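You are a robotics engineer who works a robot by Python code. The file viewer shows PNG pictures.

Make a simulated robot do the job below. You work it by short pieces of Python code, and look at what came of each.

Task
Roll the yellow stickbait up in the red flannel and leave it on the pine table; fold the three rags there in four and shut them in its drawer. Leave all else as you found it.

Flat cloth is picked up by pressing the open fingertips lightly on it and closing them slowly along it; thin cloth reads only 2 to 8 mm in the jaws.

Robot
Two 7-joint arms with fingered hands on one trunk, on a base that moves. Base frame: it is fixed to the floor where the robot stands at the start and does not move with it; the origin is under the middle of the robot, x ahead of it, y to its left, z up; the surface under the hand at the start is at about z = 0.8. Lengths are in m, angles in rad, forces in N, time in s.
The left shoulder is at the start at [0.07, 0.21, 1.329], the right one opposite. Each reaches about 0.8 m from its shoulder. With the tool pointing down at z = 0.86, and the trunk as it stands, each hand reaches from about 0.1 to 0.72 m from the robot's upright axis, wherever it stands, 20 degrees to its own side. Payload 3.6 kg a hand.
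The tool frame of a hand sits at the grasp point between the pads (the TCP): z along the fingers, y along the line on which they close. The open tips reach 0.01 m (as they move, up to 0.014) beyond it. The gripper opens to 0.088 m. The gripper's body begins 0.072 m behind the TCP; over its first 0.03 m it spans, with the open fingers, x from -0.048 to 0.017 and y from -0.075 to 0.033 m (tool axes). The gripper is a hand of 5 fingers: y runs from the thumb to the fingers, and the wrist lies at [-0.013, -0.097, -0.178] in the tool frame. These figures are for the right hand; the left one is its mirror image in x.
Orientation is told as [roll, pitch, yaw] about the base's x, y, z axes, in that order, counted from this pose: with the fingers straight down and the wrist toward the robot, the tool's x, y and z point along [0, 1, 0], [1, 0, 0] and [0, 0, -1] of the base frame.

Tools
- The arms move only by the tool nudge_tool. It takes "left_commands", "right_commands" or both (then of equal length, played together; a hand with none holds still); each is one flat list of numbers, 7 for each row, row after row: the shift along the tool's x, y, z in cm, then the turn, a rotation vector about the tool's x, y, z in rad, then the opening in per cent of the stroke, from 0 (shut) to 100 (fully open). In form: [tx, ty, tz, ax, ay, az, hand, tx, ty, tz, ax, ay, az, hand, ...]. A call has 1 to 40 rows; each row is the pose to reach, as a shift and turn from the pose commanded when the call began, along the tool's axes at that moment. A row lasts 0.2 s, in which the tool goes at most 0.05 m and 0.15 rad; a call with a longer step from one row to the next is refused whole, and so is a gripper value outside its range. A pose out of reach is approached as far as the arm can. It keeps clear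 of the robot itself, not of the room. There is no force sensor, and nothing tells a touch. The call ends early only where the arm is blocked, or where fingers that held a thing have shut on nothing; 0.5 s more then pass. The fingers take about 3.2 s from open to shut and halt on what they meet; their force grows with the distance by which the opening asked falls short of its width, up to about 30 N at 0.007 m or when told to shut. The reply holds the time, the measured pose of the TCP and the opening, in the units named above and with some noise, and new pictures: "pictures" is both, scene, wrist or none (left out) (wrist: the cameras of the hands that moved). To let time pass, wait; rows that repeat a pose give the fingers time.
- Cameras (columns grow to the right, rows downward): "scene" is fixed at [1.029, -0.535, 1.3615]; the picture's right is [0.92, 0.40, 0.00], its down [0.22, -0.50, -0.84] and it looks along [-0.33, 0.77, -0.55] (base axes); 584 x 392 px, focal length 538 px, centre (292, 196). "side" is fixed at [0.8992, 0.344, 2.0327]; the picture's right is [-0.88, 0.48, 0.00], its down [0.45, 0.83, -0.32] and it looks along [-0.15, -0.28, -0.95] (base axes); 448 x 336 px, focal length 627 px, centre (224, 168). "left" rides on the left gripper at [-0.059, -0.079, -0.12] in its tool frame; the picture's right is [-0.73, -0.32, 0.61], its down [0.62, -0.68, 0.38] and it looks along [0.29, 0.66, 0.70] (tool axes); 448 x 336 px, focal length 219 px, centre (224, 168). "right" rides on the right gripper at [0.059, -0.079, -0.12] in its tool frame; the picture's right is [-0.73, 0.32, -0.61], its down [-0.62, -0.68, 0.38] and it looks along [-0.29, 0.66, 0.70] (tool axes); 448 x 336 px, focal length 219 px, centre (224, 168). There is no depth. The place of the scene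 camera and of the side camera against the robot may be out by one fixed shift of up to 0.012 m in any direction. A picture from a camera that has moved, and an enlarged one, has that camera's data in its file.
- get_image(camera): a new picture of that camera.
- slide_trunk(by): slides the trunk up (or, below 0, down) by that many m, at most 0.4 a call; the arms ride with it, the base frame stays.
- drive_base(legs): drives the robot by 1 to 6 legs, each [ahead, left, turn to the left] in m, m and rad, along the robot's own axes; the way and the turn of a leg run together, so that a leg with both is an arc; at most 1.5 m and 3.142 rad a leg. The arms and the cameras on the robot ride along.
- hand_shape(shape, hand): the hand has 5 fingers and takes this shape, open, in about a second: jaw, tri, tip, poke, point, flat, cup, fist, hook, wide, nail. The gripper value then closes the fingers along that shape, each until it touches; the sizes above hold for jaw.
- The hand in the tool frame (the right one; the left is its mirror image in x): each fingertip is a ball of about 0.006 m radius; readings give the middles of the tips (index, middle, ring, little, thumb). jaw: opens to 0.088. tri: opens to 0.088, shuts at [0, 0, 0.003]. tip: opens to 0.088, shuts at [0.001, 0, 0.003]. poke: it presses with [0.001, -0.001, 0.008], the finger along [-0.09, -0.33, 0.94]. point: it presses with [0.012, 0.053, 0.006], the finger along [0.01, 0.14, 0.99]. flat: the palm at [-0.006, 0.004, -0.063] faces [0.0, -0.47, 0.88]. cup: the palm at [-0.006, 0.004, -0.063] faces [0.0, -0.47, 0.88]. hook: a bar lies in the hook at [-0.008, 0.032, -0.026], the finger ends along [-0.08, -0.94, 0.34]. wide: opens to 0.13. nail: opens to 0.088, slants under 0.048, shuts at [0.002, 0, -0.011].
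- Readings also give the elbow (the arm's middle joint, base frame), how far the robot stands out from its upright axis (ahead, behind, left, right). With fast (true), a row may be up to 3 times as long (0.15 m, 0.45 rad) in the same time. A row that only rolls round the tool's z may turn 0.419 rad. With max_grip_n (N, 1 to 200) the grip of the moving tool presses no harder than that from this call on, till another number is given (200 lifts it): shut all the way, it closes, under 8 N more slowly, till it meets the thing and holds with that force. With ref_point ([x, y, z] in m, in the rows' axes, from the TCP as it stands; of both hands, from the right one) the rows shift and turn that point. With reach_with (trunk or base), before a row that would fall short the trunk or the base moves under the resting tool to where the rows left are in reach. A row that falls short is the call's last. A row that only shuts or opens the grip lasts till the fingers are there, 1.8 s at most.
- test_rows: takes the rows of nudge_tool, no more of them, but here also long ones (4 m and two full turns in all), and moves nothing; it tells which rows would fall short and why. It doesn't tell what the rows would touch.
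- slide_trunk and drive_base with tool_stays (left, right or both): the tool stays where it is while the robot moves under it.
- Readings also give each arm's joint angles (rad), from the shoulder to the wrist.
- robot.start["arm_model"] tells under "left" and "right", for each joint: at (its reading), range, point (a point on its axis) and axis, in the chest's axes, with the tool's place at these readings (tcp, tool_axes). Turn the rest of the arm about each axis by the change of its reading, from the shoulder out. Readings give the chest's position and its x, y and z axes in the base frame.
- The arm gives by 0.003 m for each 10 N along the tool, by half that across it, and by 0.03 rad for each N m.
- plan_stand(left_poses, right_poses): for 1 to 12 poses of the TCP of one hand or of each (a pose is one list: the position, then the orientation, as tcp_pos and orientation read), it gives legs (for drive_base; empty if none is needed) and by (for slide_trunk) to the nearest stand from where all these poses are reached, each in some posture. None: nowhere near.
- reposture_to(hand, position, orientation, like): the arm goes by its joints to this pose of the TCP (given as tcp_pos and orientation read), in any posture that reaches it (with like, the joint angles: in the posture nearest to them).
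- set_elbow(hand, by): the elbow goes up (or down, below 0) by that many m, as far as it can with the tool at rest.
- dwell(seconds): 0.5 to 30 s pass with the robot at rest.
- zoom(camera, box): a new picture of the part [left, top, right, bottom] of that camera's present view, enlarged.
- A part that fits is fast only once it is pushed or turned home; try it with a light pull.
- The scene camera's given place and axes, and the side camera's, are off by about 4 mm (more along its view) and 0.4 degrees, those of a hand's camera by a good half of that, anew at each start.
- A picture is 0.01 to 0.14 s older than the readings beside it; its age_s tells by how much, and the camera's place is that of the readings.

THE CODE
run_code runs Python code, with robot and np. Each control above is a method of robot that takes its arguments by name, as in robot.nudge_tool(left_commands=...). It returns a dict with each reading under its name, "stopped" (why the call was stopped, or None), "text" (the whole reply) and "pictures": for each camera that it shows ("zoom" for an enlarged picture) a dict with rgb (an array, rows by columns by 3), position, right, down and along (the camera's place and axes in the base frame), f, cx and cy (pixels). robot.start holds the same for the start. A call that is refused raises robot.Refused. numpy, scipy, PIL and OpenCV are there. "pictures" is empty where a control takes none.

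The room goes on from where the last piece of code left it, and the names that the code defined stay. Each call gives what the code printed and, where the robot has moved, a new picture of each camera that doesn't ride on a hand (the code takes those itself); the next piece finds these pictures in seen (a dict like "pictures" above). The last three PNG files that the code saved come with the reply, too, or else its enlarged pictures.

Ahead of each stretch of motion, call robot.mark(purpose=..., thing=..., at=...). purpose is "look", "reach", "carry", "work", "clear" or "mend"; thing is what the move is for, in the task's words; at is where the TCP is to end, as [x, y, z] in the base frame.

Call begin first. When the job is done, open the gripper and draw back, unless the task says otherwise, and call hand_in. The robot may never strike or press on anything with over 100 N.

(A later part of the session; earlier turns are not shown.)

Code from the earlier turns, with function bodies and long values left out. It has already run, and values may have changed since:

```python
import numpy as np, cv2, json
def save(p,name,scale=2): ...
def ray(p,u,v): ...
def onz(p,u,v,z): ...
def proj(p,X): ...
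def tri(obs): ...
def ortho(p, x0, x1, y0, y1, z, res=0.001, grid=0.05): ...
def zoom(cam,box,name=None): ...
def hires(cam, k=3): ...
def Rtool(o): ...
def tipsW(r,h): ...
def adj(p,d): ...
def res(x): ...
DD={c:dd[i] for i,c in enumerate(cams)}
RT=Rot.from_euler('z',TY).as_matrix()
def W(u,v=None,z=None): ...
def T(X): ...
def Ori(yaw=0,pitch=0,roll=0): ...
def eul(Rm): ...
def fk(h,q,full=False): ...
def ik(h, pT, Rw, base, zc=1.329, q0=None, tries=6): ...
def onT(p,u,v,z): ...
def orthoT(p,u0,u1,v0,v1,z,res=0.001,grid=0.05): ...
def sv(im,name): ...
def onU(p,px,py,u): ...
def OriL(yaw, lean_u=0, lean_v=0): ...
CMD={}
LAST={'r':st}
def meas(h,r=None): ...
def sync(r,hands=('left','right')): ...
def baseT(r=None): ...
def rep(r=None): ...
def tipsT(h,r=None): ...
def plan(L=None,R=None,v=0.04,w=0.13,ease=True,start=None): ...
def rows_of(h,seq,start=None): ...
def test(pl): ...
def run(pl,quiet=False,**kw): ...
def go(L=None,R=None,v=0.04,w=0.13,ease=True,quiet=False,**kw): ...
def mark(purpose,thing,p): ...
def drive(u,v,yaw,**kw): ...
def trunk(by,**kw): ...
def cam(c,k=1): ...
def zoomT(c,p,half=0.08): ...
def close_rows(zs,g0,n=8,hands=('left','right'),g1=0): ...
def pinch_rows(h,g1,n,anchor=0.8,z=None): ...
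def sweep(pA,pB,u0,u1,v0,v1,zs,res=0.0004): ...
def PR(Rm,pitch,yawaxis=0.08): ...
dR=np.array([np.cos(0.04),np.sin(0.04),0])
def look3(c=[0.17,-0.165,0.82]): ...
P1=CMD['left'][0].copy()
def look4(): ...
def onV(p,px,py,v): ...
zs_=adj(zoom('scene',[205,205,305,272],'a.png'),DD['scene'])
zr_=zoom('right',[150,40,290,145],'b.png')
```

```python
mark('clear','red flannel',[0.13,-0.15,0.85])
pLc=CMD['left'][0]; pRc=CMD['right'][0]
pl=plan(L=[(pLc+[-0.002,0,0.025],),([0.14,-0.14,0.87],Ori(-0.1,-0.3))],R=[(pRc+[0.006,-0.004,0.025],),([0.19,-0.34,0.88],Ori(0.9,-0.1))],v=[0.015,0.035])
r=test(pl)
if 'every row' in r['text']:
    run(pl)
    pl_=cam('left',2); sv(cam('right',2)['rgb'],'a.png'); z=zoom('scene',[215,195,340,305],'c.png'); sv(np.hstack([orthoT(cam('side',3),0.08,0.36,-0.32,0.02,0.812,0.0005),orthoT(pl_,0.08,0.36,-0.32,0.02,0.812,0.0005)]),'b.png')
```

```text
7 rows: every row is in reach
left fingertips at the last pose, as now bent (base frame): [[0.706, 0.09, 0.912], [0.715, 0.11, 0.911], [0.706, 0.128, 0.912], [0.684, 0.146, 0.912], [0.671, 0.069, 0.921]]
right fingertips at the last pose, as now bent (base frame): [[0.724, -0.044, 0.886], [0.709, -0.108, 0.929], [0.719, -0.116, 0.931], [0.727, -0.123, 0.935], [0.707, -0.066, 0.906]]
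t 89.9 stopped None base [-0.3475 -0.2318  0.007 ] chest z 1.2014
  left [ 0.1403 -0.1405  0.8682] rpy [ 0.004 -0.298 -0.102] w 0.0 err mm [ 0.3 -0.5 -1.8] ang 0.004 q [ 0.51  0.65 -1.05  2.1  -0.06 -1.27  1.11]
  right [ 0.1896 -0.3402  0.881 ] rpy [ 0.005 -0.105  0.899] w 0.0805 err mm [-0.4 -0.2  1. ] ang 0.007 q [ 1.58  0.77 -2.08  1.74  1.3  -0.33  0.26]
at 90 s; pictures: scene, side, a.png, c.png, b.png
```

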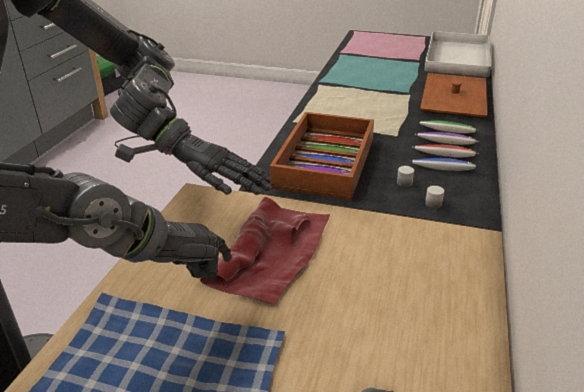

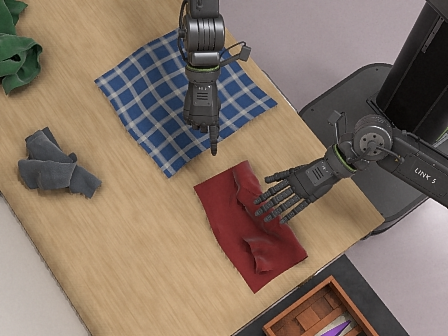

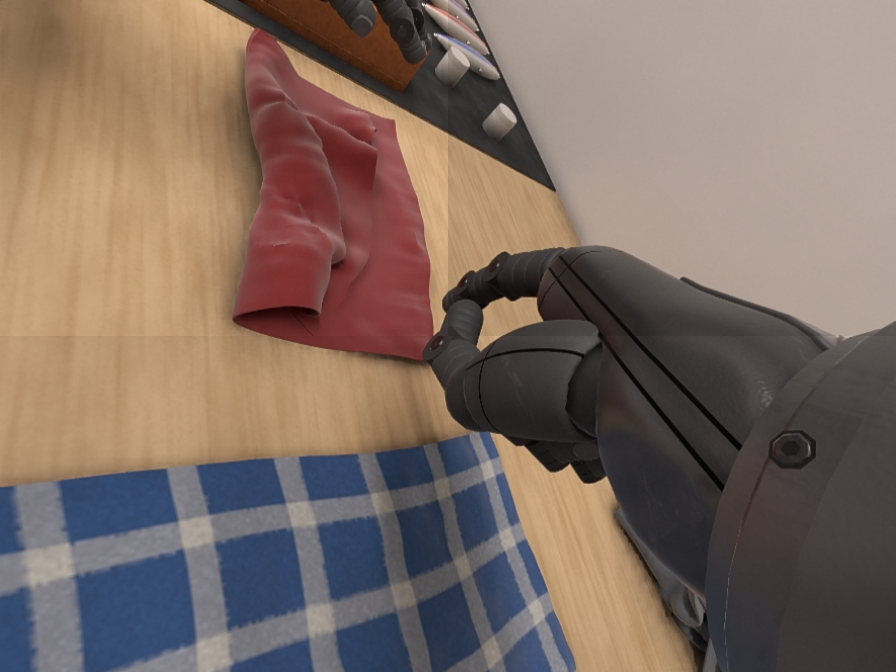

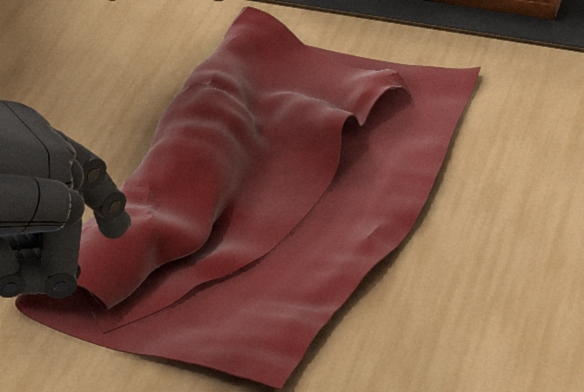

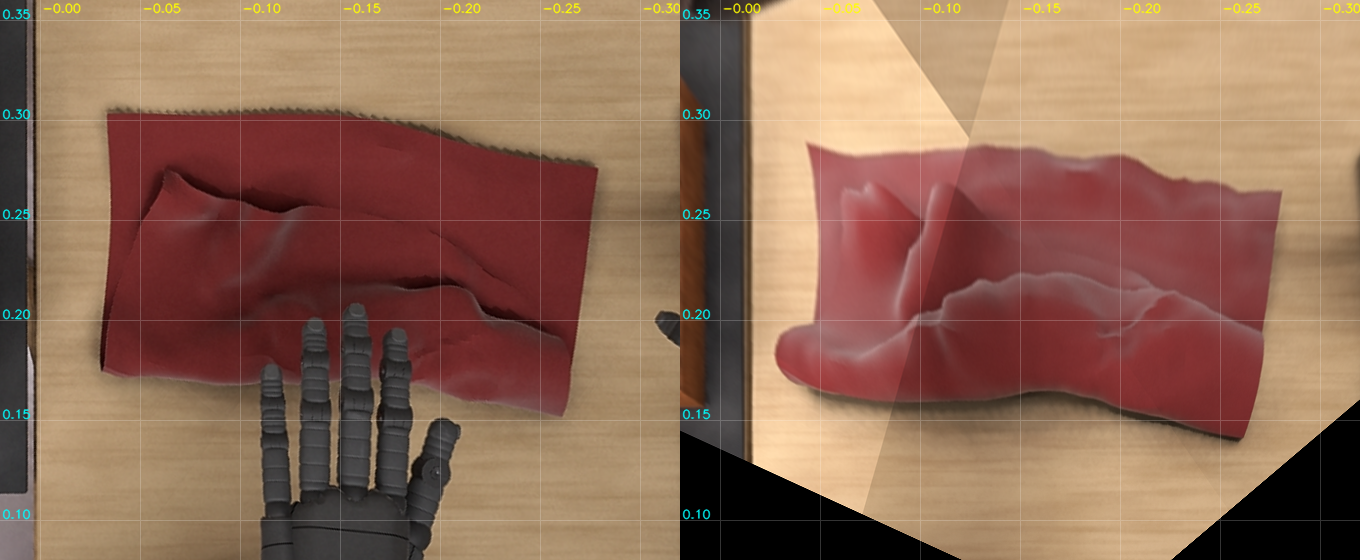

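```python
yb=0.12; dB=np.array([np.cos(yb),np.sin(yb),0]); nB=np.array([-np.sin(yb),np.cos(yb),0])
Rf=Ori(yb,-0.52)
cB=np.array([0.197,-0.157,0])
tL=cB-0.038*dB-0.0115*nB; tL[2]=0.7665
Rpt=Ori(1.1,-0.1); tipo=RT.T@Rpt@np.array([0.012,0.053,0.006])
pin=np.array([0.279,-0.207,0.7985]); tR=pin-tipo
mark('reach','red flannel',tL)
pl=plan(L=[(tL+[0,0,0.03],Rf),(tL,Rf)],R=[(tR+[0,0,0.03],Rpt),(tR,Rpt)],v=[0.035,0.009])
r=test(pl)
if 'every row' in r['text']:
    run(pl); print(tipsT('left'),tipsT('right')[0],LAST['r']['left_fingertips'])
    look4()
```

```text
9 rows: every row is in reach
left fingertips at the last pose, as now bent (base frame): [[0.72, 0.073, 0.823], [0.724, 0.094, 0.824], [0.712, 0.111, 0.823], [0.687, 0.122, 0.819], [0.689, 0.041, 0.823]]
right fingertips at the last pose, as now bent (base frame): [[0.779, 0.049, 0.805], [0.776, -0.018, 0.848], [0.788, -0.025, 0.851], [0.797, -0.029, 0.854], [0.766, 0.022, 0.825]]
t 92.4 stopped None base [-0.3475 -0.2318  0.007 ] chest z 1.1999
  left [ 0.16   -0.1736  0.7656] rpy [ 0.012 -0.522  0.111] w 0.0 err mm [-0.7 -0.6 -0.9] ang 0.011 q [ 0.36  0.36 -1.15  1.64 -0.7  -1.18  1.5 ]
  right [ 0.2643 -0.2602  0.8005] rpy [ 0.005 -0.103  1.099] w 0.0 err mm [-1.2 -0.2  1.3] ang 0.006 q [ 1.2   0.34 -1.7   0.97  1.97 -0.53 -0.8 ]
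[[ 0.2204 -0.1767  0.8245]
 [ 0.2276 -0.1573  0.8251]
 [ 0.2172 -0.1394  0.8241]
 [ 0.1945 -0.1238  0.8254]
 [ 0.1854 -0.2054  0.8241]] [ 0.2778 -0.2074  0.8058] [[-0.0095, 0.0811, -0.0214], [0.0089, 0.0895, -0.0171], [0.0279, 0.0818, -0.0201], [0.046, 0.0644, -0.0314], [-0.034, 0.048, -0.0403]]
at 92 s; pictures: scene, side, a.png, c.png, b.png
```

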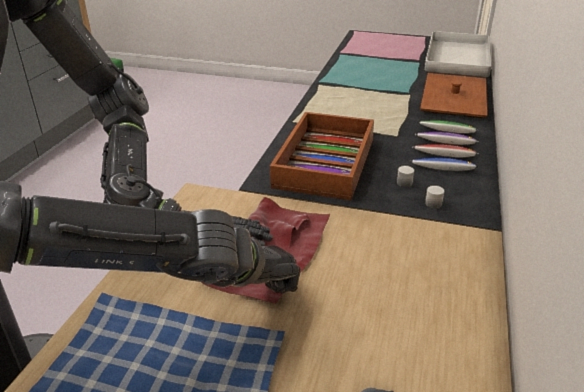

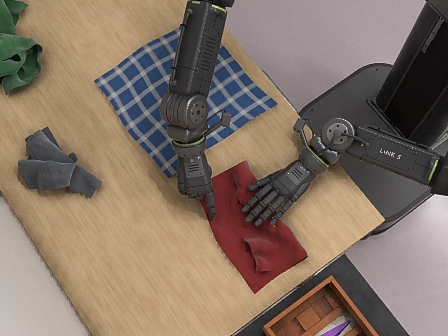

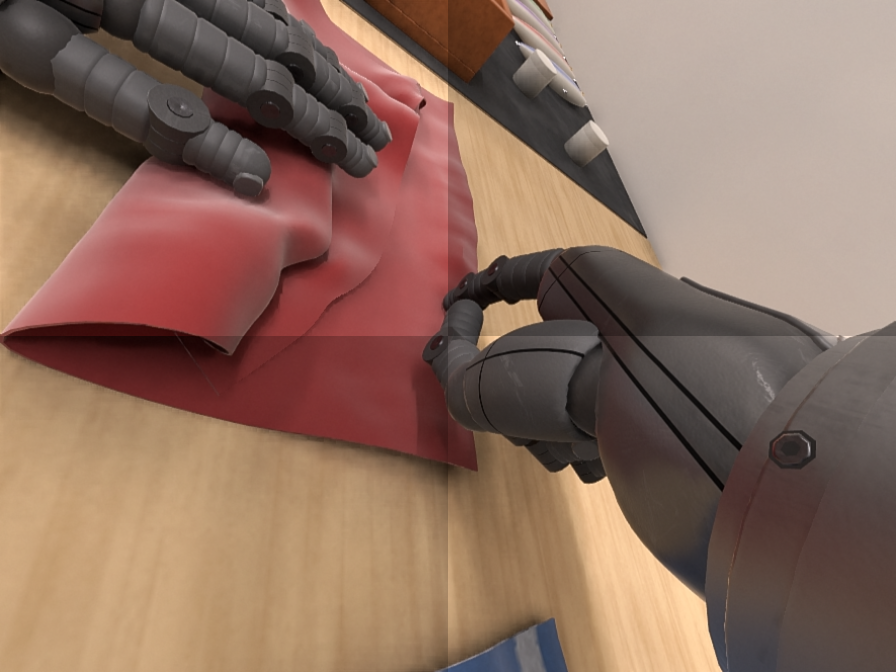

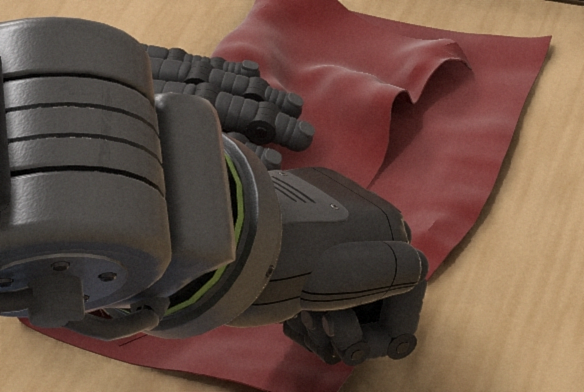

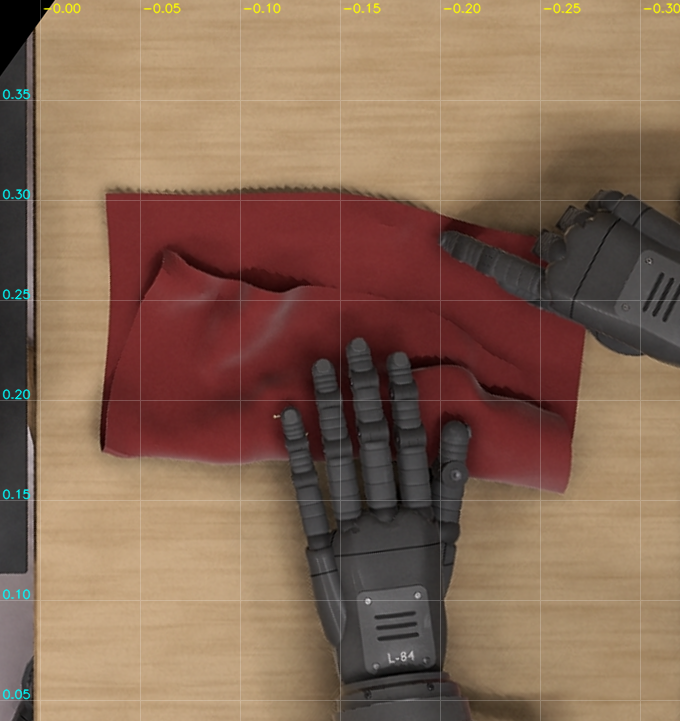

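```python
def WP(d,z,base=None):
    q=(tL if base is None else base)+d*dB; q=q.copy(); q[2]=z; return (q,)
mark('work','red flannel',WP(-0.056,0.768)[0])
go(L=[WP(-0.012,0.7648),WP(-0.052,0.7675)],v=0.008,ease=False)
print(tipsT('left'),LAST['r']['left_fingertips'])
look4()
```

```text
t 94.4 stopped None base [-0.3475 -0.2318  0.007 ] chest z 1.2005
  left [ 0.1093 -0.179   0.7668] rpy [ 0.002 -0.522  0.118] w 0.0 err mm [ 0.3  0.2 -0.7] ang 0.003 q [ 0.18  0.36 -1.08  1.77 -0.83 -1.2   1.44]
  right [ 0.2643 -0.2602  0.8007] rpy [ 0.005 -0.103  1.099] w 0.0 err mm [-1.2 -0.2  1.5] ang 0.006 q [ 1.19  0.34 -1.69  0.97  1.97 -0.53 -0.8 ]
[[ 0.1696 -0.1814  0.8258]
 [ 0.1768 -0.162   0.8263]
 [ 0.1673 -0.1445  0.8243]
 [ 0.1437 -0.1286  0.8262]
 [ 0.1347 -0.2103  0.8256]] [[-0.0095, 0.0811, -0.0214], [0.0089, 0.0895, -0.0171], [0.0274, 0.0821, -0.019], [0.046, 0.0644, -0.0314], [-0.034, 0.048, -0.0403]]
at 95 s; pictures: scene, side, a.png, c.png, b.png
```

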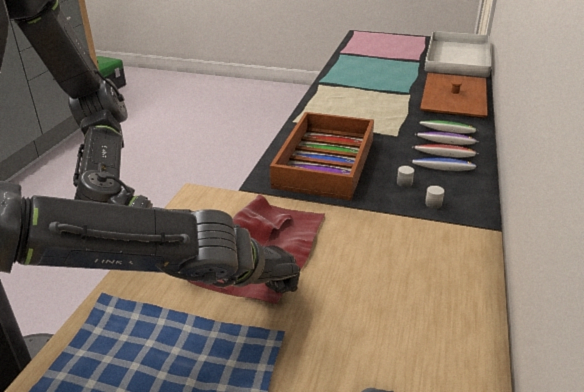

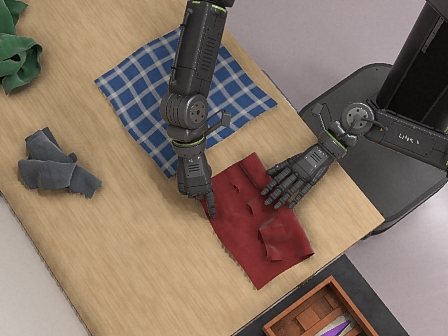

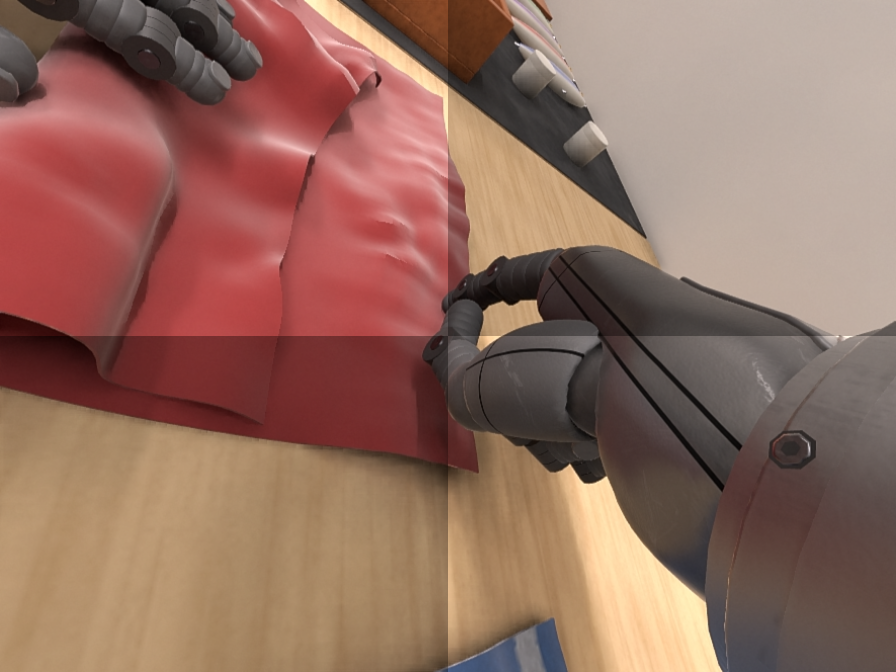

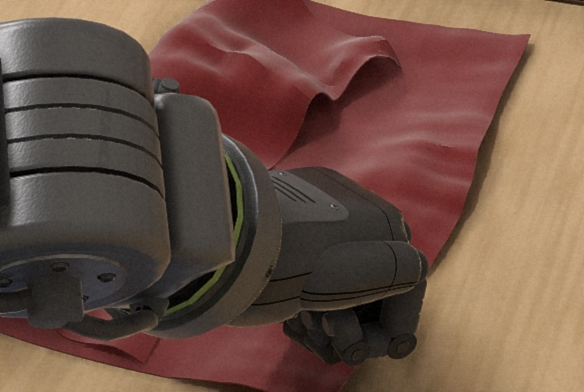

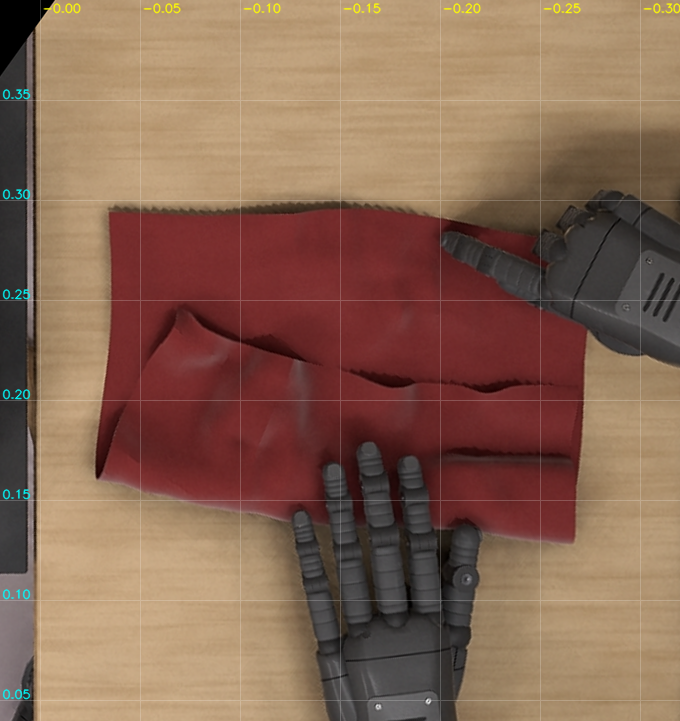

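```python
q=CMD['left'][0].copy()
mark('work','red flannel',q+[-0.068,0,0])
go(L=[([q[0]-0.022,q[1],0.7678],),([q[0]-0.046,q[1]+0.001,0.7678],)],v=0.007,ease=False)
print(tipsT('left'),LAST['r']['left_fingertips'])
def look5():
    sv(cam('right',2)['rgb'],'a.png'); sv(cam('left',2)['rgb'],'c.png'); sv(orthoT(cam('side',3),0.04,0.40,-0.32,0.02,0.812,0.0005),'b.png')
look5()
```

```text
t 96.8 stopped None base [-0.3475 -0.2318  0.007 ] chest z 1.1995
  left [ 0.063  -0.1785  0.7666] rpy [ 0.    -0.52   0.118] w 0.0 err mm [-0.1 -0.3 -1.2] ang 0.002 q [-0.01  0.35 -1.    1.87 -0.96 -1.17  1.39]
  right [ 0.2644 -0.2605  0.8004] rpy [ 0.005 -0.105  1.099] w 0.0 err mm [-1.1 -0.5  1.2] ang 0.007 q [ 1.19  0.34 -1.69  0.97  1.97 -0.53 -0.8 ]
[[ 0.1234 -0.1809  0.8255]
 [ 0.1313 -0.1613  0.8247]
 [ 0.1206 -0.1437  0.8249]
 [ 0.0976 -0.1281  0.8258]
 [ 0.0884 -0.2097  0.8254]] [[-0.0095, 0.0811, -0.0214], [0.0091, 0.0895, -0.0157], [0.0278, 0.0822, -0.0201], [0.046, 0.0644, -0.0314], [-0.034, 0.048, -0.0403]]
at 97 s; pictures: scene, side, a.png, c.png, b.png
```

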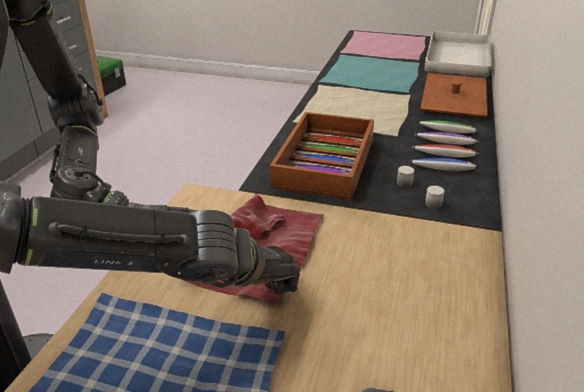

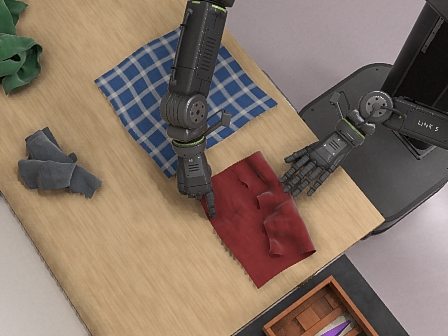

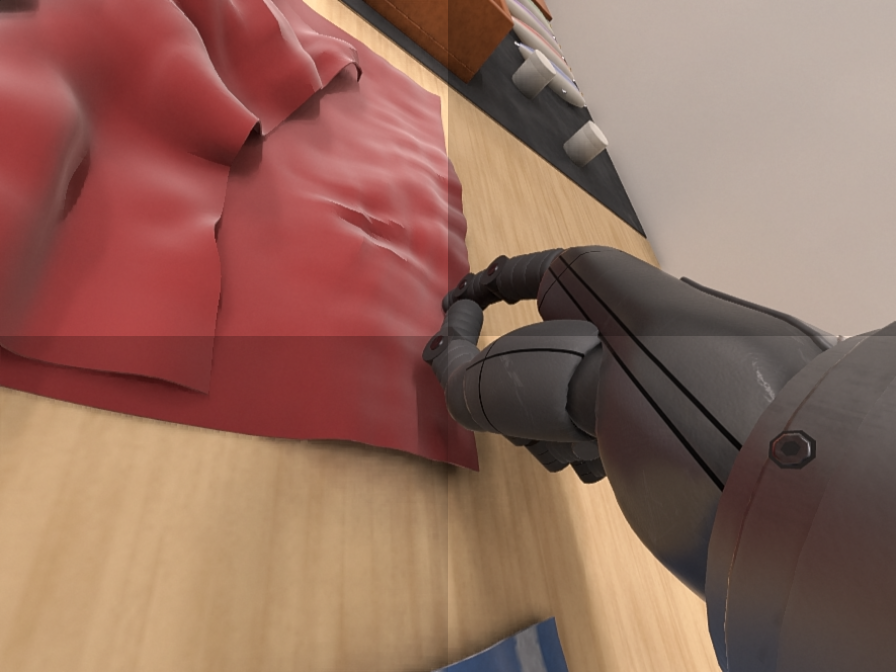

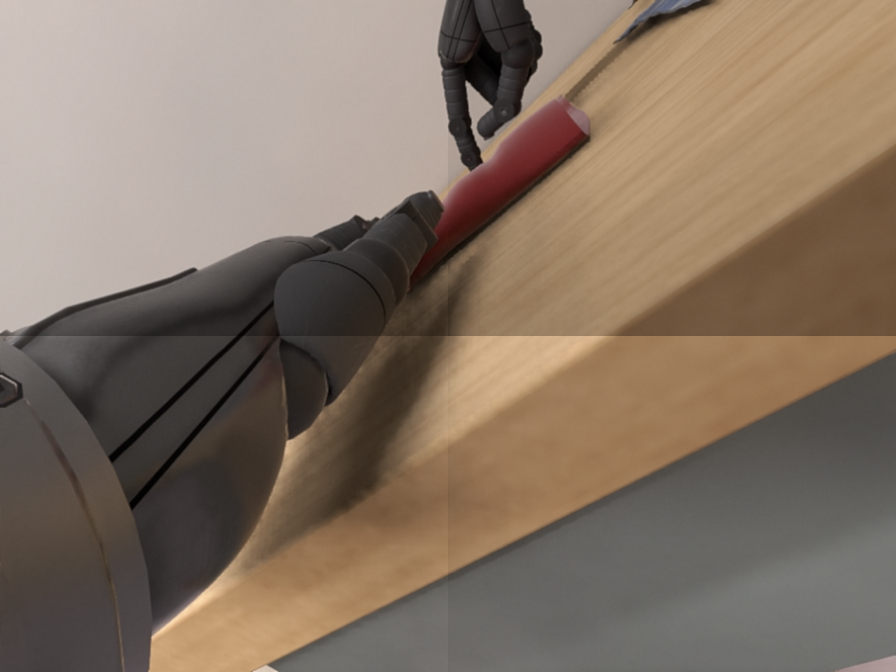

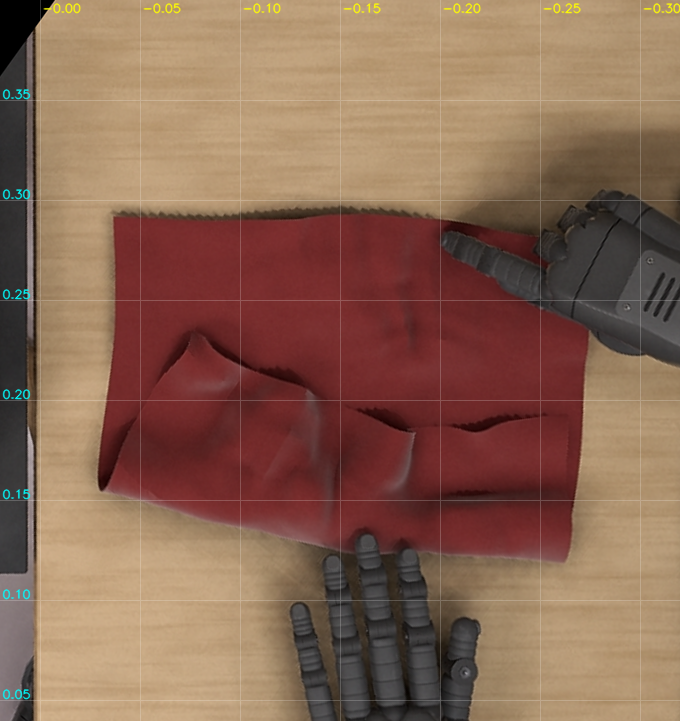

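```python
mark('clear','red flannel',[0.115,-0.16,0.875])
pLc=CMD['left'][0]; pRc=CMD['right'][0]
pl=plan(L=[(pLc+[0.0,0,0.03],),([0.115,-0.16,0.875],Ori(-0.1,-0.3))],R=[(pRc+[0,-0.004,0.03],),([0.12,-0.36,0.89],Ori(0.9,-0.05))],v=[0.02,0.04])
r=test(pl)
if 'every row' in r['text']:
    run(pl)
    r=robot.hand_shape(shape='jaw',hand='left'); LAST['r']=r; CMD['left'][2]=100
    pl_=cam('left',2); pr_=cam('right',2); sv(pr_['rgb'],'a.png'); zs_=adj(zoom('scene',[205,195,330,305],'c.png'),DD['scene']); sv(np.hstack([orthoT(cam('side',3),0.08,0.36,-0.32,0.02,0.815,0.0005),orthoT(pl_,0.08,0.36,-0.32,0.02,0.815,0.0005)]),'b.png')
```

```text
8 rows: every row is in reach
left fingertips at the last pose, as now bent (base frame): [[0.684, 0.067, 0.917], [0.693, 0.087, 0.915], [0.684, 0.104, 0.917], [0.663, 0.123, 0.922], [0.648, 0.042, 0.926]]
right fingertips at the last pose, as now bent (base frame): [[0.658, -0.071, 0.893], [0.643, -0.134, 0.939], [0.653, -0.143, 0.942], [0.661, -0.149, 0.946], [0.641, -0.094, 0.915]]
t 99.6 stopped None base [-0.3475 -0.2318  0.007 ] chest z 1.1991
  left [ 0.1151 -0.1605  0.874 ] rpy [ 0.    -0.297 -0.098] w 0.0 err mm [ 0.1 -0.5 -1. ] ang 0.004 q [ 0.18  0.38 -0.72  2.17 -0.2  -1.31  0.74]
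  right [ 0.1183 -0.3603  0.8902] rpy [ 0.003 -0.051  0.898] w 0.0 err mm [-1.7 -0.3  0.2] ang 0.004 q [ 1.6   0.95 -2.07  2.03  1.03 -0.48  0.48]
at 100 s; pictures: scene, side, a.png, c.png, b.png
```

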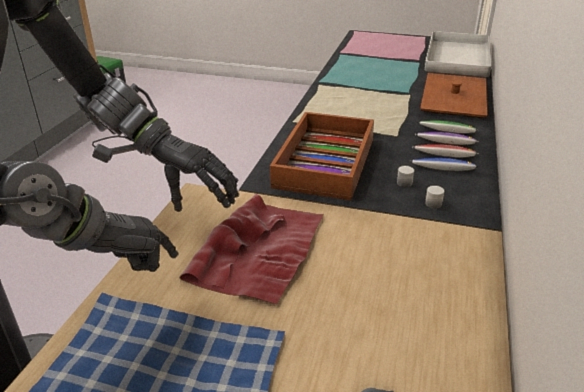

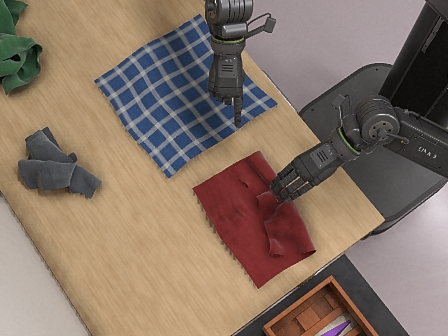

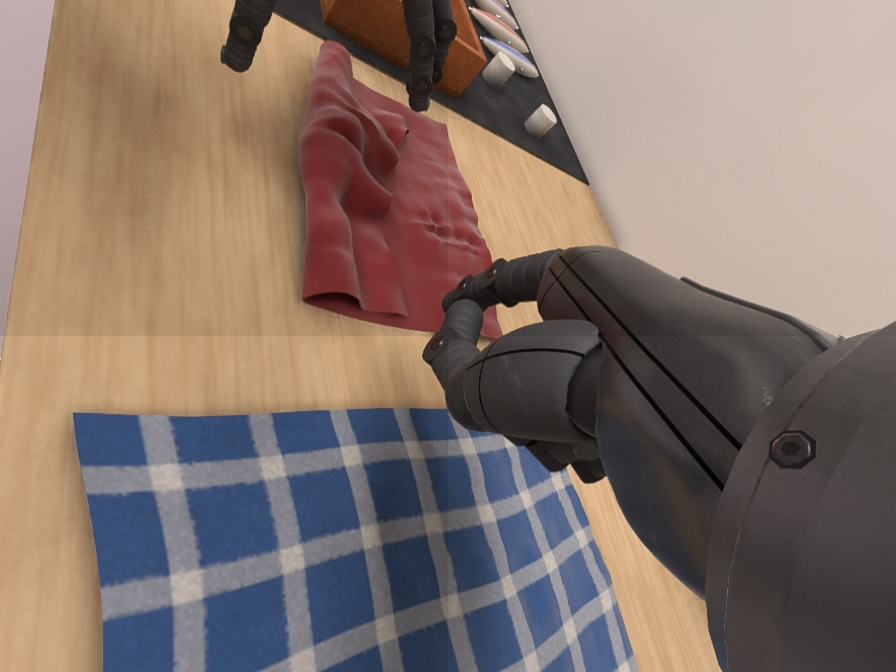

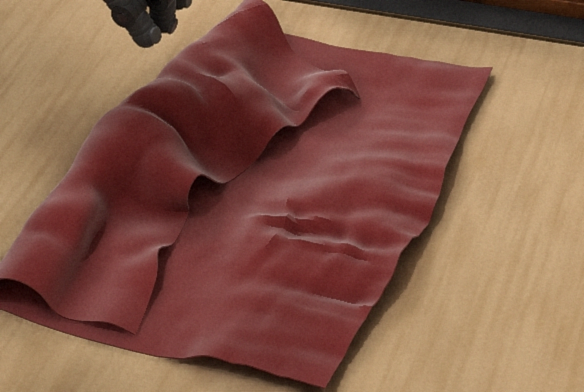

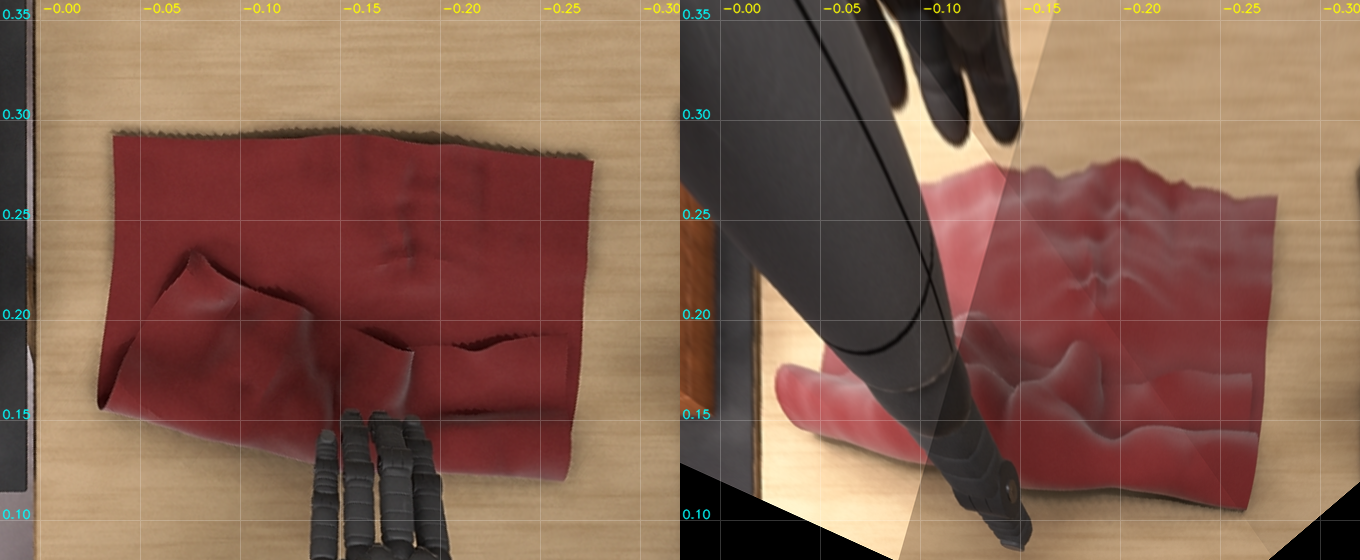

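```python
Rg=Ori(-0.14,-0.12); g0=np.array([0.151,-0.152,0.8155])
mark('reach','yellow stickbait',g0)
go(L=[(g0+[-0.004,0,0.028],Rg,66),(g0,Rg,62)],v=[0.02,0.012],quiet=True)
print(tipsT('left'))
sv(cam('right',2)['rgb'],'a.png')
go(L=[(g0+[0,0,-0.002],Rg,40)],ease=False,quiet=True,max_grip_n=10)
r=run({'left':[[g0+[0,0,-0.003],Rg,0]]})
print(tipsT('left'))
sv(cam('right',2)['rgb'],'b.png'); sv(cam('left',2)['rgb'],'c.png')
```

```text
[[ 0.1827 -0.1628  0.8142]
 [ 0.1845 -0.1481  0.8157]
 [ 0.1864 -0.1344  0.8183]
 [ 0.1886 -0.1214  0.8298]
 [ 0.1175 -0.1484  0.8074]]
t 106.4 stopped None base [-0.3475 -0.2318  0.007 ] chest z 1.1992
  left [ 0.1508 -0.1519  0.8133] rpy [-0.    -0.117 -0.143] w 0.0201 err mm [-0.2  0.1  0.8] ang 0.004 q [ 0.28  0.36 -0.69  1.89  0.02 -1.23  0.64]
  right [ 0.1178 -0.3603  0.8903] rpy [ 0.003 -0.052  0.899] w 0.0 err mm [-2.2 -0.3  0.3] ang 0.004 q [ 1.6   0.95 -2.07  2.03  1.03 -0.48  0.48]
[[ 0.1662 -0.1592  0.8114]
 [ 0.1674 -0.1455  0.8109]
 [ 0.1692 -0.1311  0.8152]
 [ 0.1691 -0.1186  0.8256]
 [ 0.1315 -0.1482  0.8078]]
at 107 s; pictures: scene, side, a.png, b.png, c.png
```

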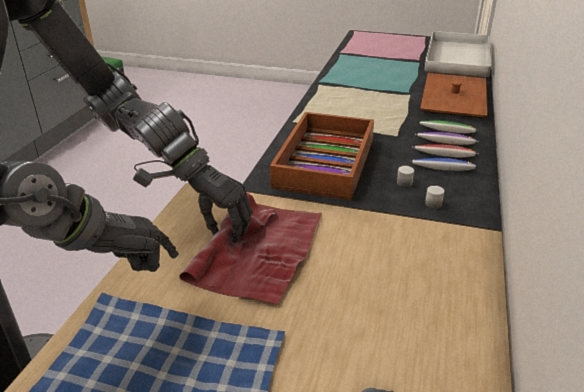

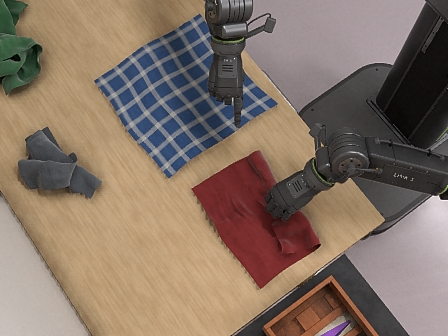

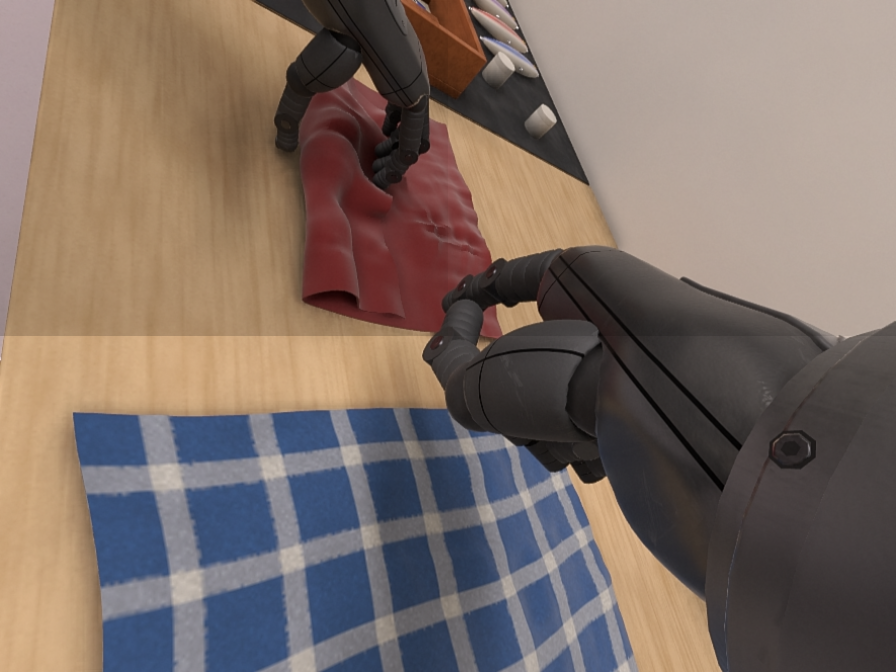

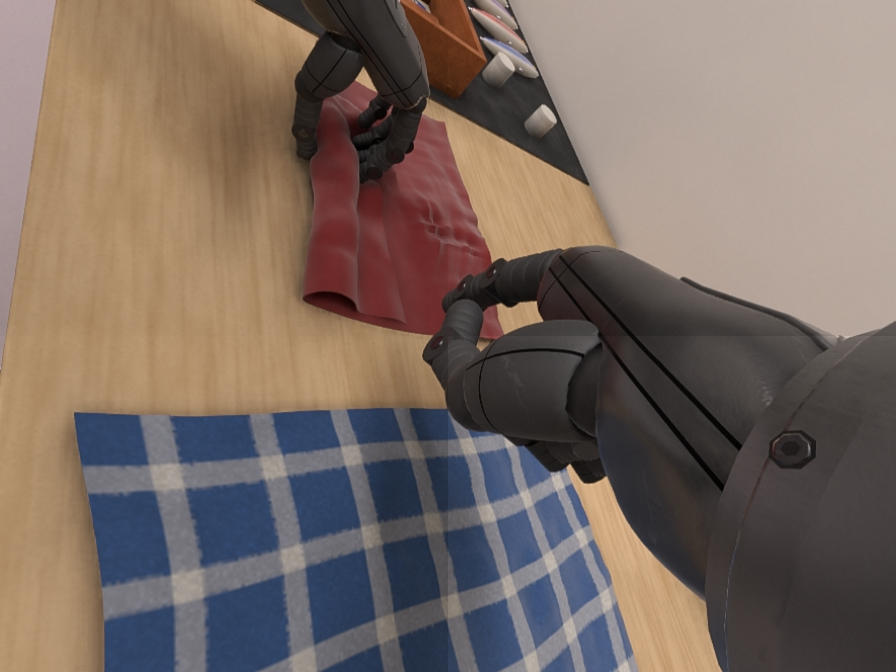

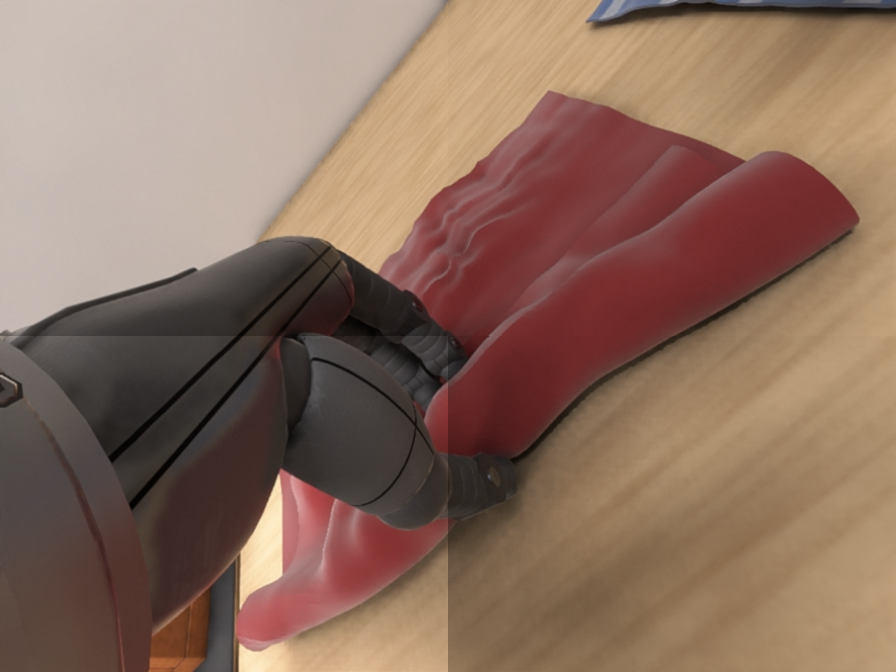

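```python
mark('work','red flannel',[0.195,-0.153,0.82])
pl=plan(L=[([0.154,-0.152,0.832],Ori(-0.11,0.1)),([0.165,-0.153,0.855],Ori(-0.06,0.6))],v=0.012,w=0.11)
r=test(pl)
if 'every row' in r['text']:
    run(pl)
    sv(cam('right',2)['rgb'],'a.png'); zs_=adj(zoom('scene',[195,170,330,305],'c.png'),DD['scene']); sv(cam('left',2)['rgb'],'b.png')
```

```text
9 rows: every row is in reach
left fingertips at the last pose, as now bent (base frame): [[0.672, 0.084, 0.842], [0.668, 0.098, 0.843], [0.667, 0.112, 0.847], [0.671, 0.126, 0.857], [0.642, 0.086, 0.863]]
t 109.2 stopped None base [-0.3475 -0.2318  0.007 ] chest z 1.1995
  left [ 0.1653 -0.1527  0.8527] rpy [ 0.     0.602 -0.061] w 0.0155 err mm [ 0.3  0.3 -2.3] ang 0.002 q [ 1.22  0.42 -1.49  1.37  1.23 -1.41  0.89]
  right [ 0.1185 -0.3602  0.8902] rpy [ 0.003 -0.051  0.899] w 0.0 err mm [-1.5 -0.2  0.2] ang 0.003 q [ 1.6   0.95 -2.07  2.04  1.02 -0.48  0.48]
at 109 s; pictures: scene, side, a.png, c.png, b.png
```

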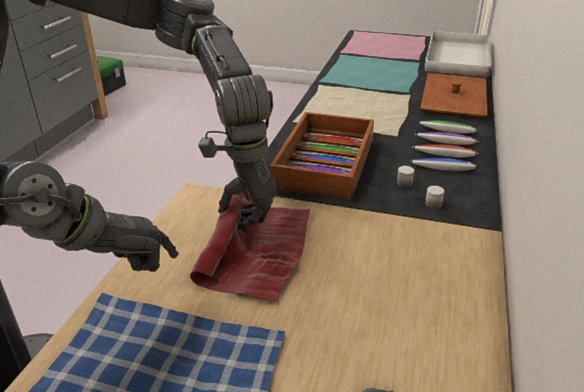

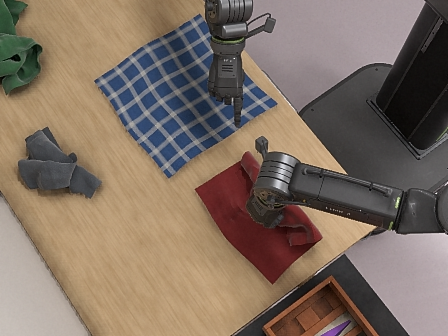

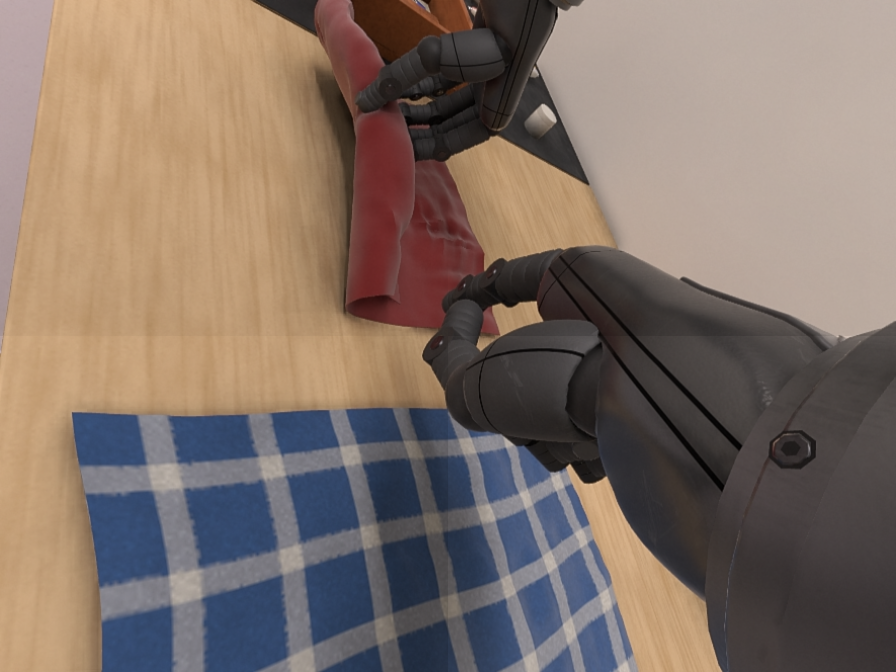

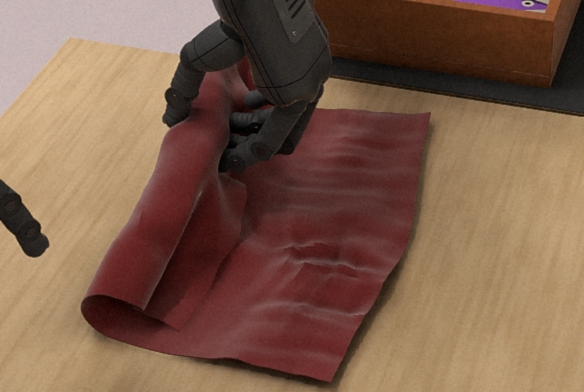

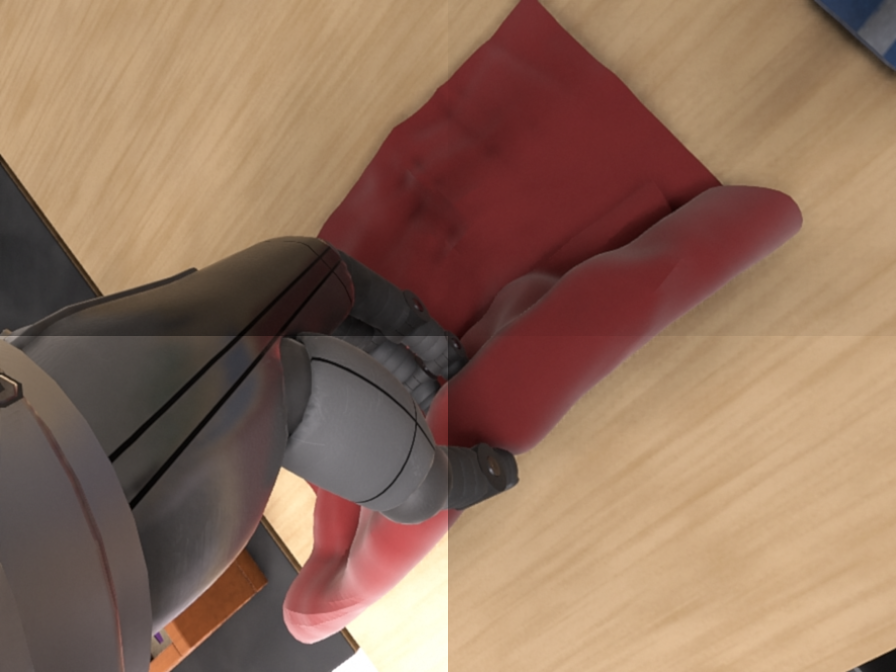

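```python
pl=plan(L=[([0.185,-0.154,0.842],Ori(-0.05,0.6)),([0.198,-0.155,0.8215],Ori(-0.04,0.55))],v=0.010,w=0.11)
r=test(pl)
if 'every row' in r['text']:
    run(pl); print(tipsT('left'))
    sv(cam('right',2)['rgb'],'a.png'); zs_=adj(zoom('scene',[205,185,330,305],'c.png'),DD['scene']); sv(cam('left',2)['rgb'],'b.png')
```

```text
7 rows: every row is in reach
left fingertips at the last pose, as now bent (base frame): [[0.705, 0.087, 0.809], [0.702, 0.102, 0.81], [0.699, 0.116, 0.816], [0.703, 0.128, 0.824], [0.676, 0.087, 0.828]]
t 111.1 stopped None base [-0.3475 -0.2318  0.007 ] chest z 1.2
  left [ 0.1989 -0.1544  0.8197] rpy [-0.     0.548 -0.037] w 0.0155 err mm [ 0.9  0.6 -1.8] ang 0.004 q [ 1.3   0.33 -1.71  1.16  1.34 -1.2   0.86]
  right [ 0.1184 -0.3603  0.8902] rpy [ 0.003 -0.051  0.899] w 0.0 err mm [-1.6 -0.3  0.2] ang 0.003 q [ 1.6   0.95 -2.07  2.04  1.02 -0.48  0.48]
[[ 0.2091 -0.1596  0.809 ]
 [ 0.2082 -0.1446  0.8093]
 [ 0.2063 -0.1302  0.8157]
 [ 0.2116 -0.1183  0.8236]
 [ 0.1801 -0.1552  0.828 ]]
at 111 s; pictures: scene, side, a.png, c.png, b.png
```

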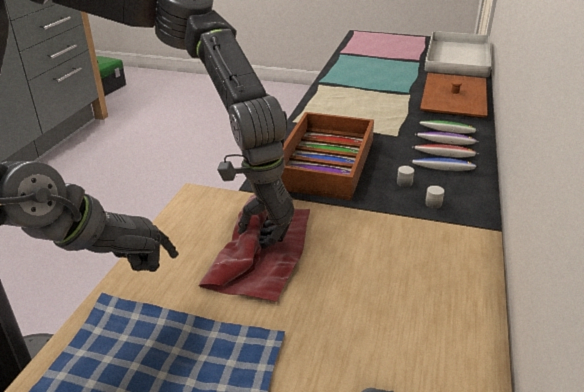

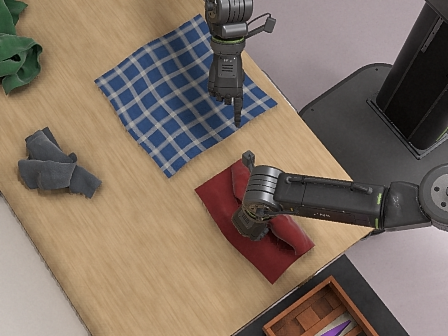

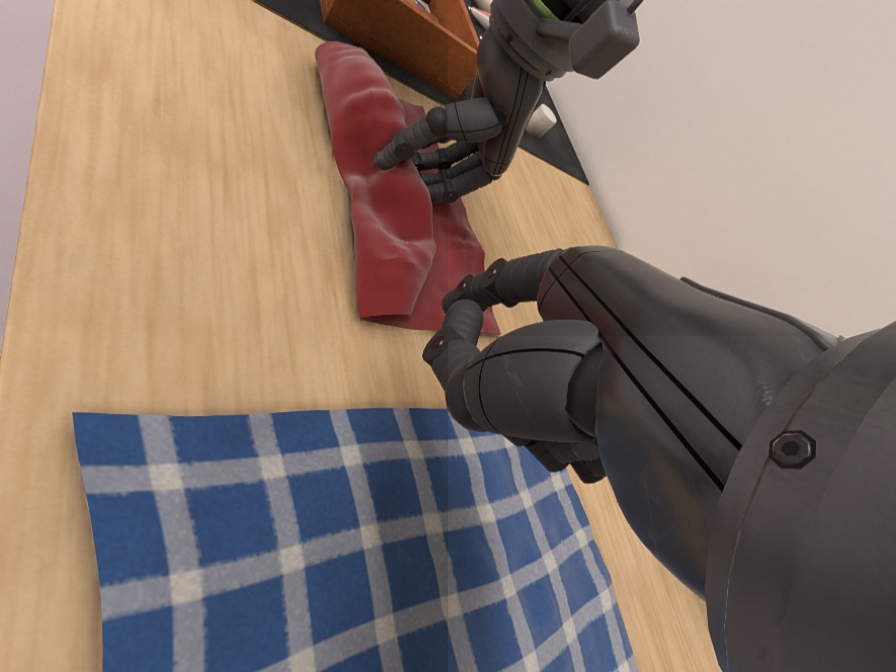

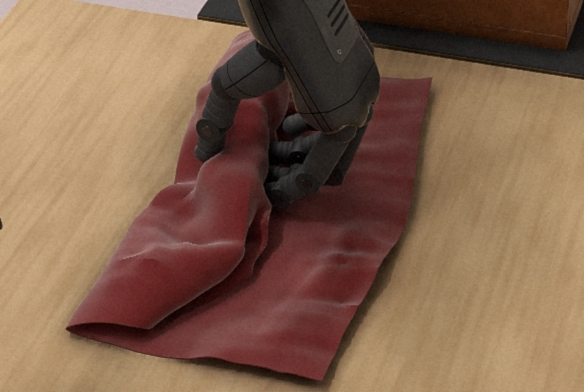

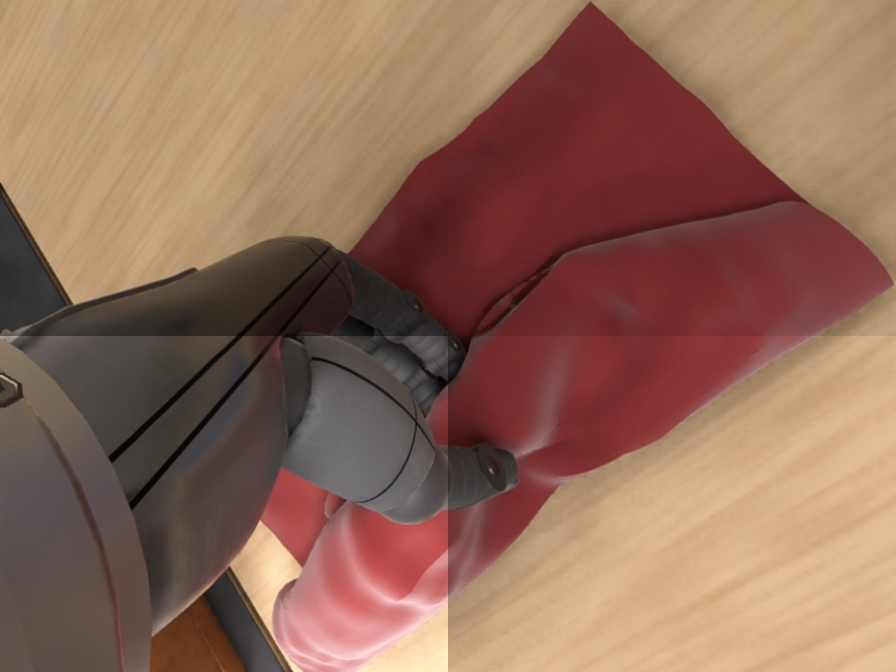

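```python
pl_=cam('left',2); pr_=cam('right',2)
X,e=tri([(pl_,560,256),(pr_,435,246),(zs_,245,250)]); print(T(X),e)
X,e=tri([(pl_,892,284),(pr_,358,319),(zs_,66,329)]); print(T(X),e)
X,e=tri([(pl_,591,3),(pr_,498,334),(zs_,325,380)]); print(T(X),e)
ps_=cam('side',3)
sv(np.hstack([orthoT(ps_,0.08,0.36,-0.32,0.02,0.812,0.0005),orthoT(pl_,0.08,0.36,-0.32,0.02,0.812,0.0005)]),'b.png')
```

```text
[ 0.2182 -0.2147  0.8174] [array([-4.1,  1. ]), array([1. , 0.2]), array([-2.9,  1.6])]
[ 0.1515 -0.275   0.8044] [array([-5.6, -1. ]), array([ 0.8, -0. ]), array([-3. , -0.1])]
[ 0.2763 -0.2759  0.8056] [array([-6.4,  7.6]), array([3. , 1.4]), array([-4.7,  1.2])]
at 111 s; pictures: b.png
```

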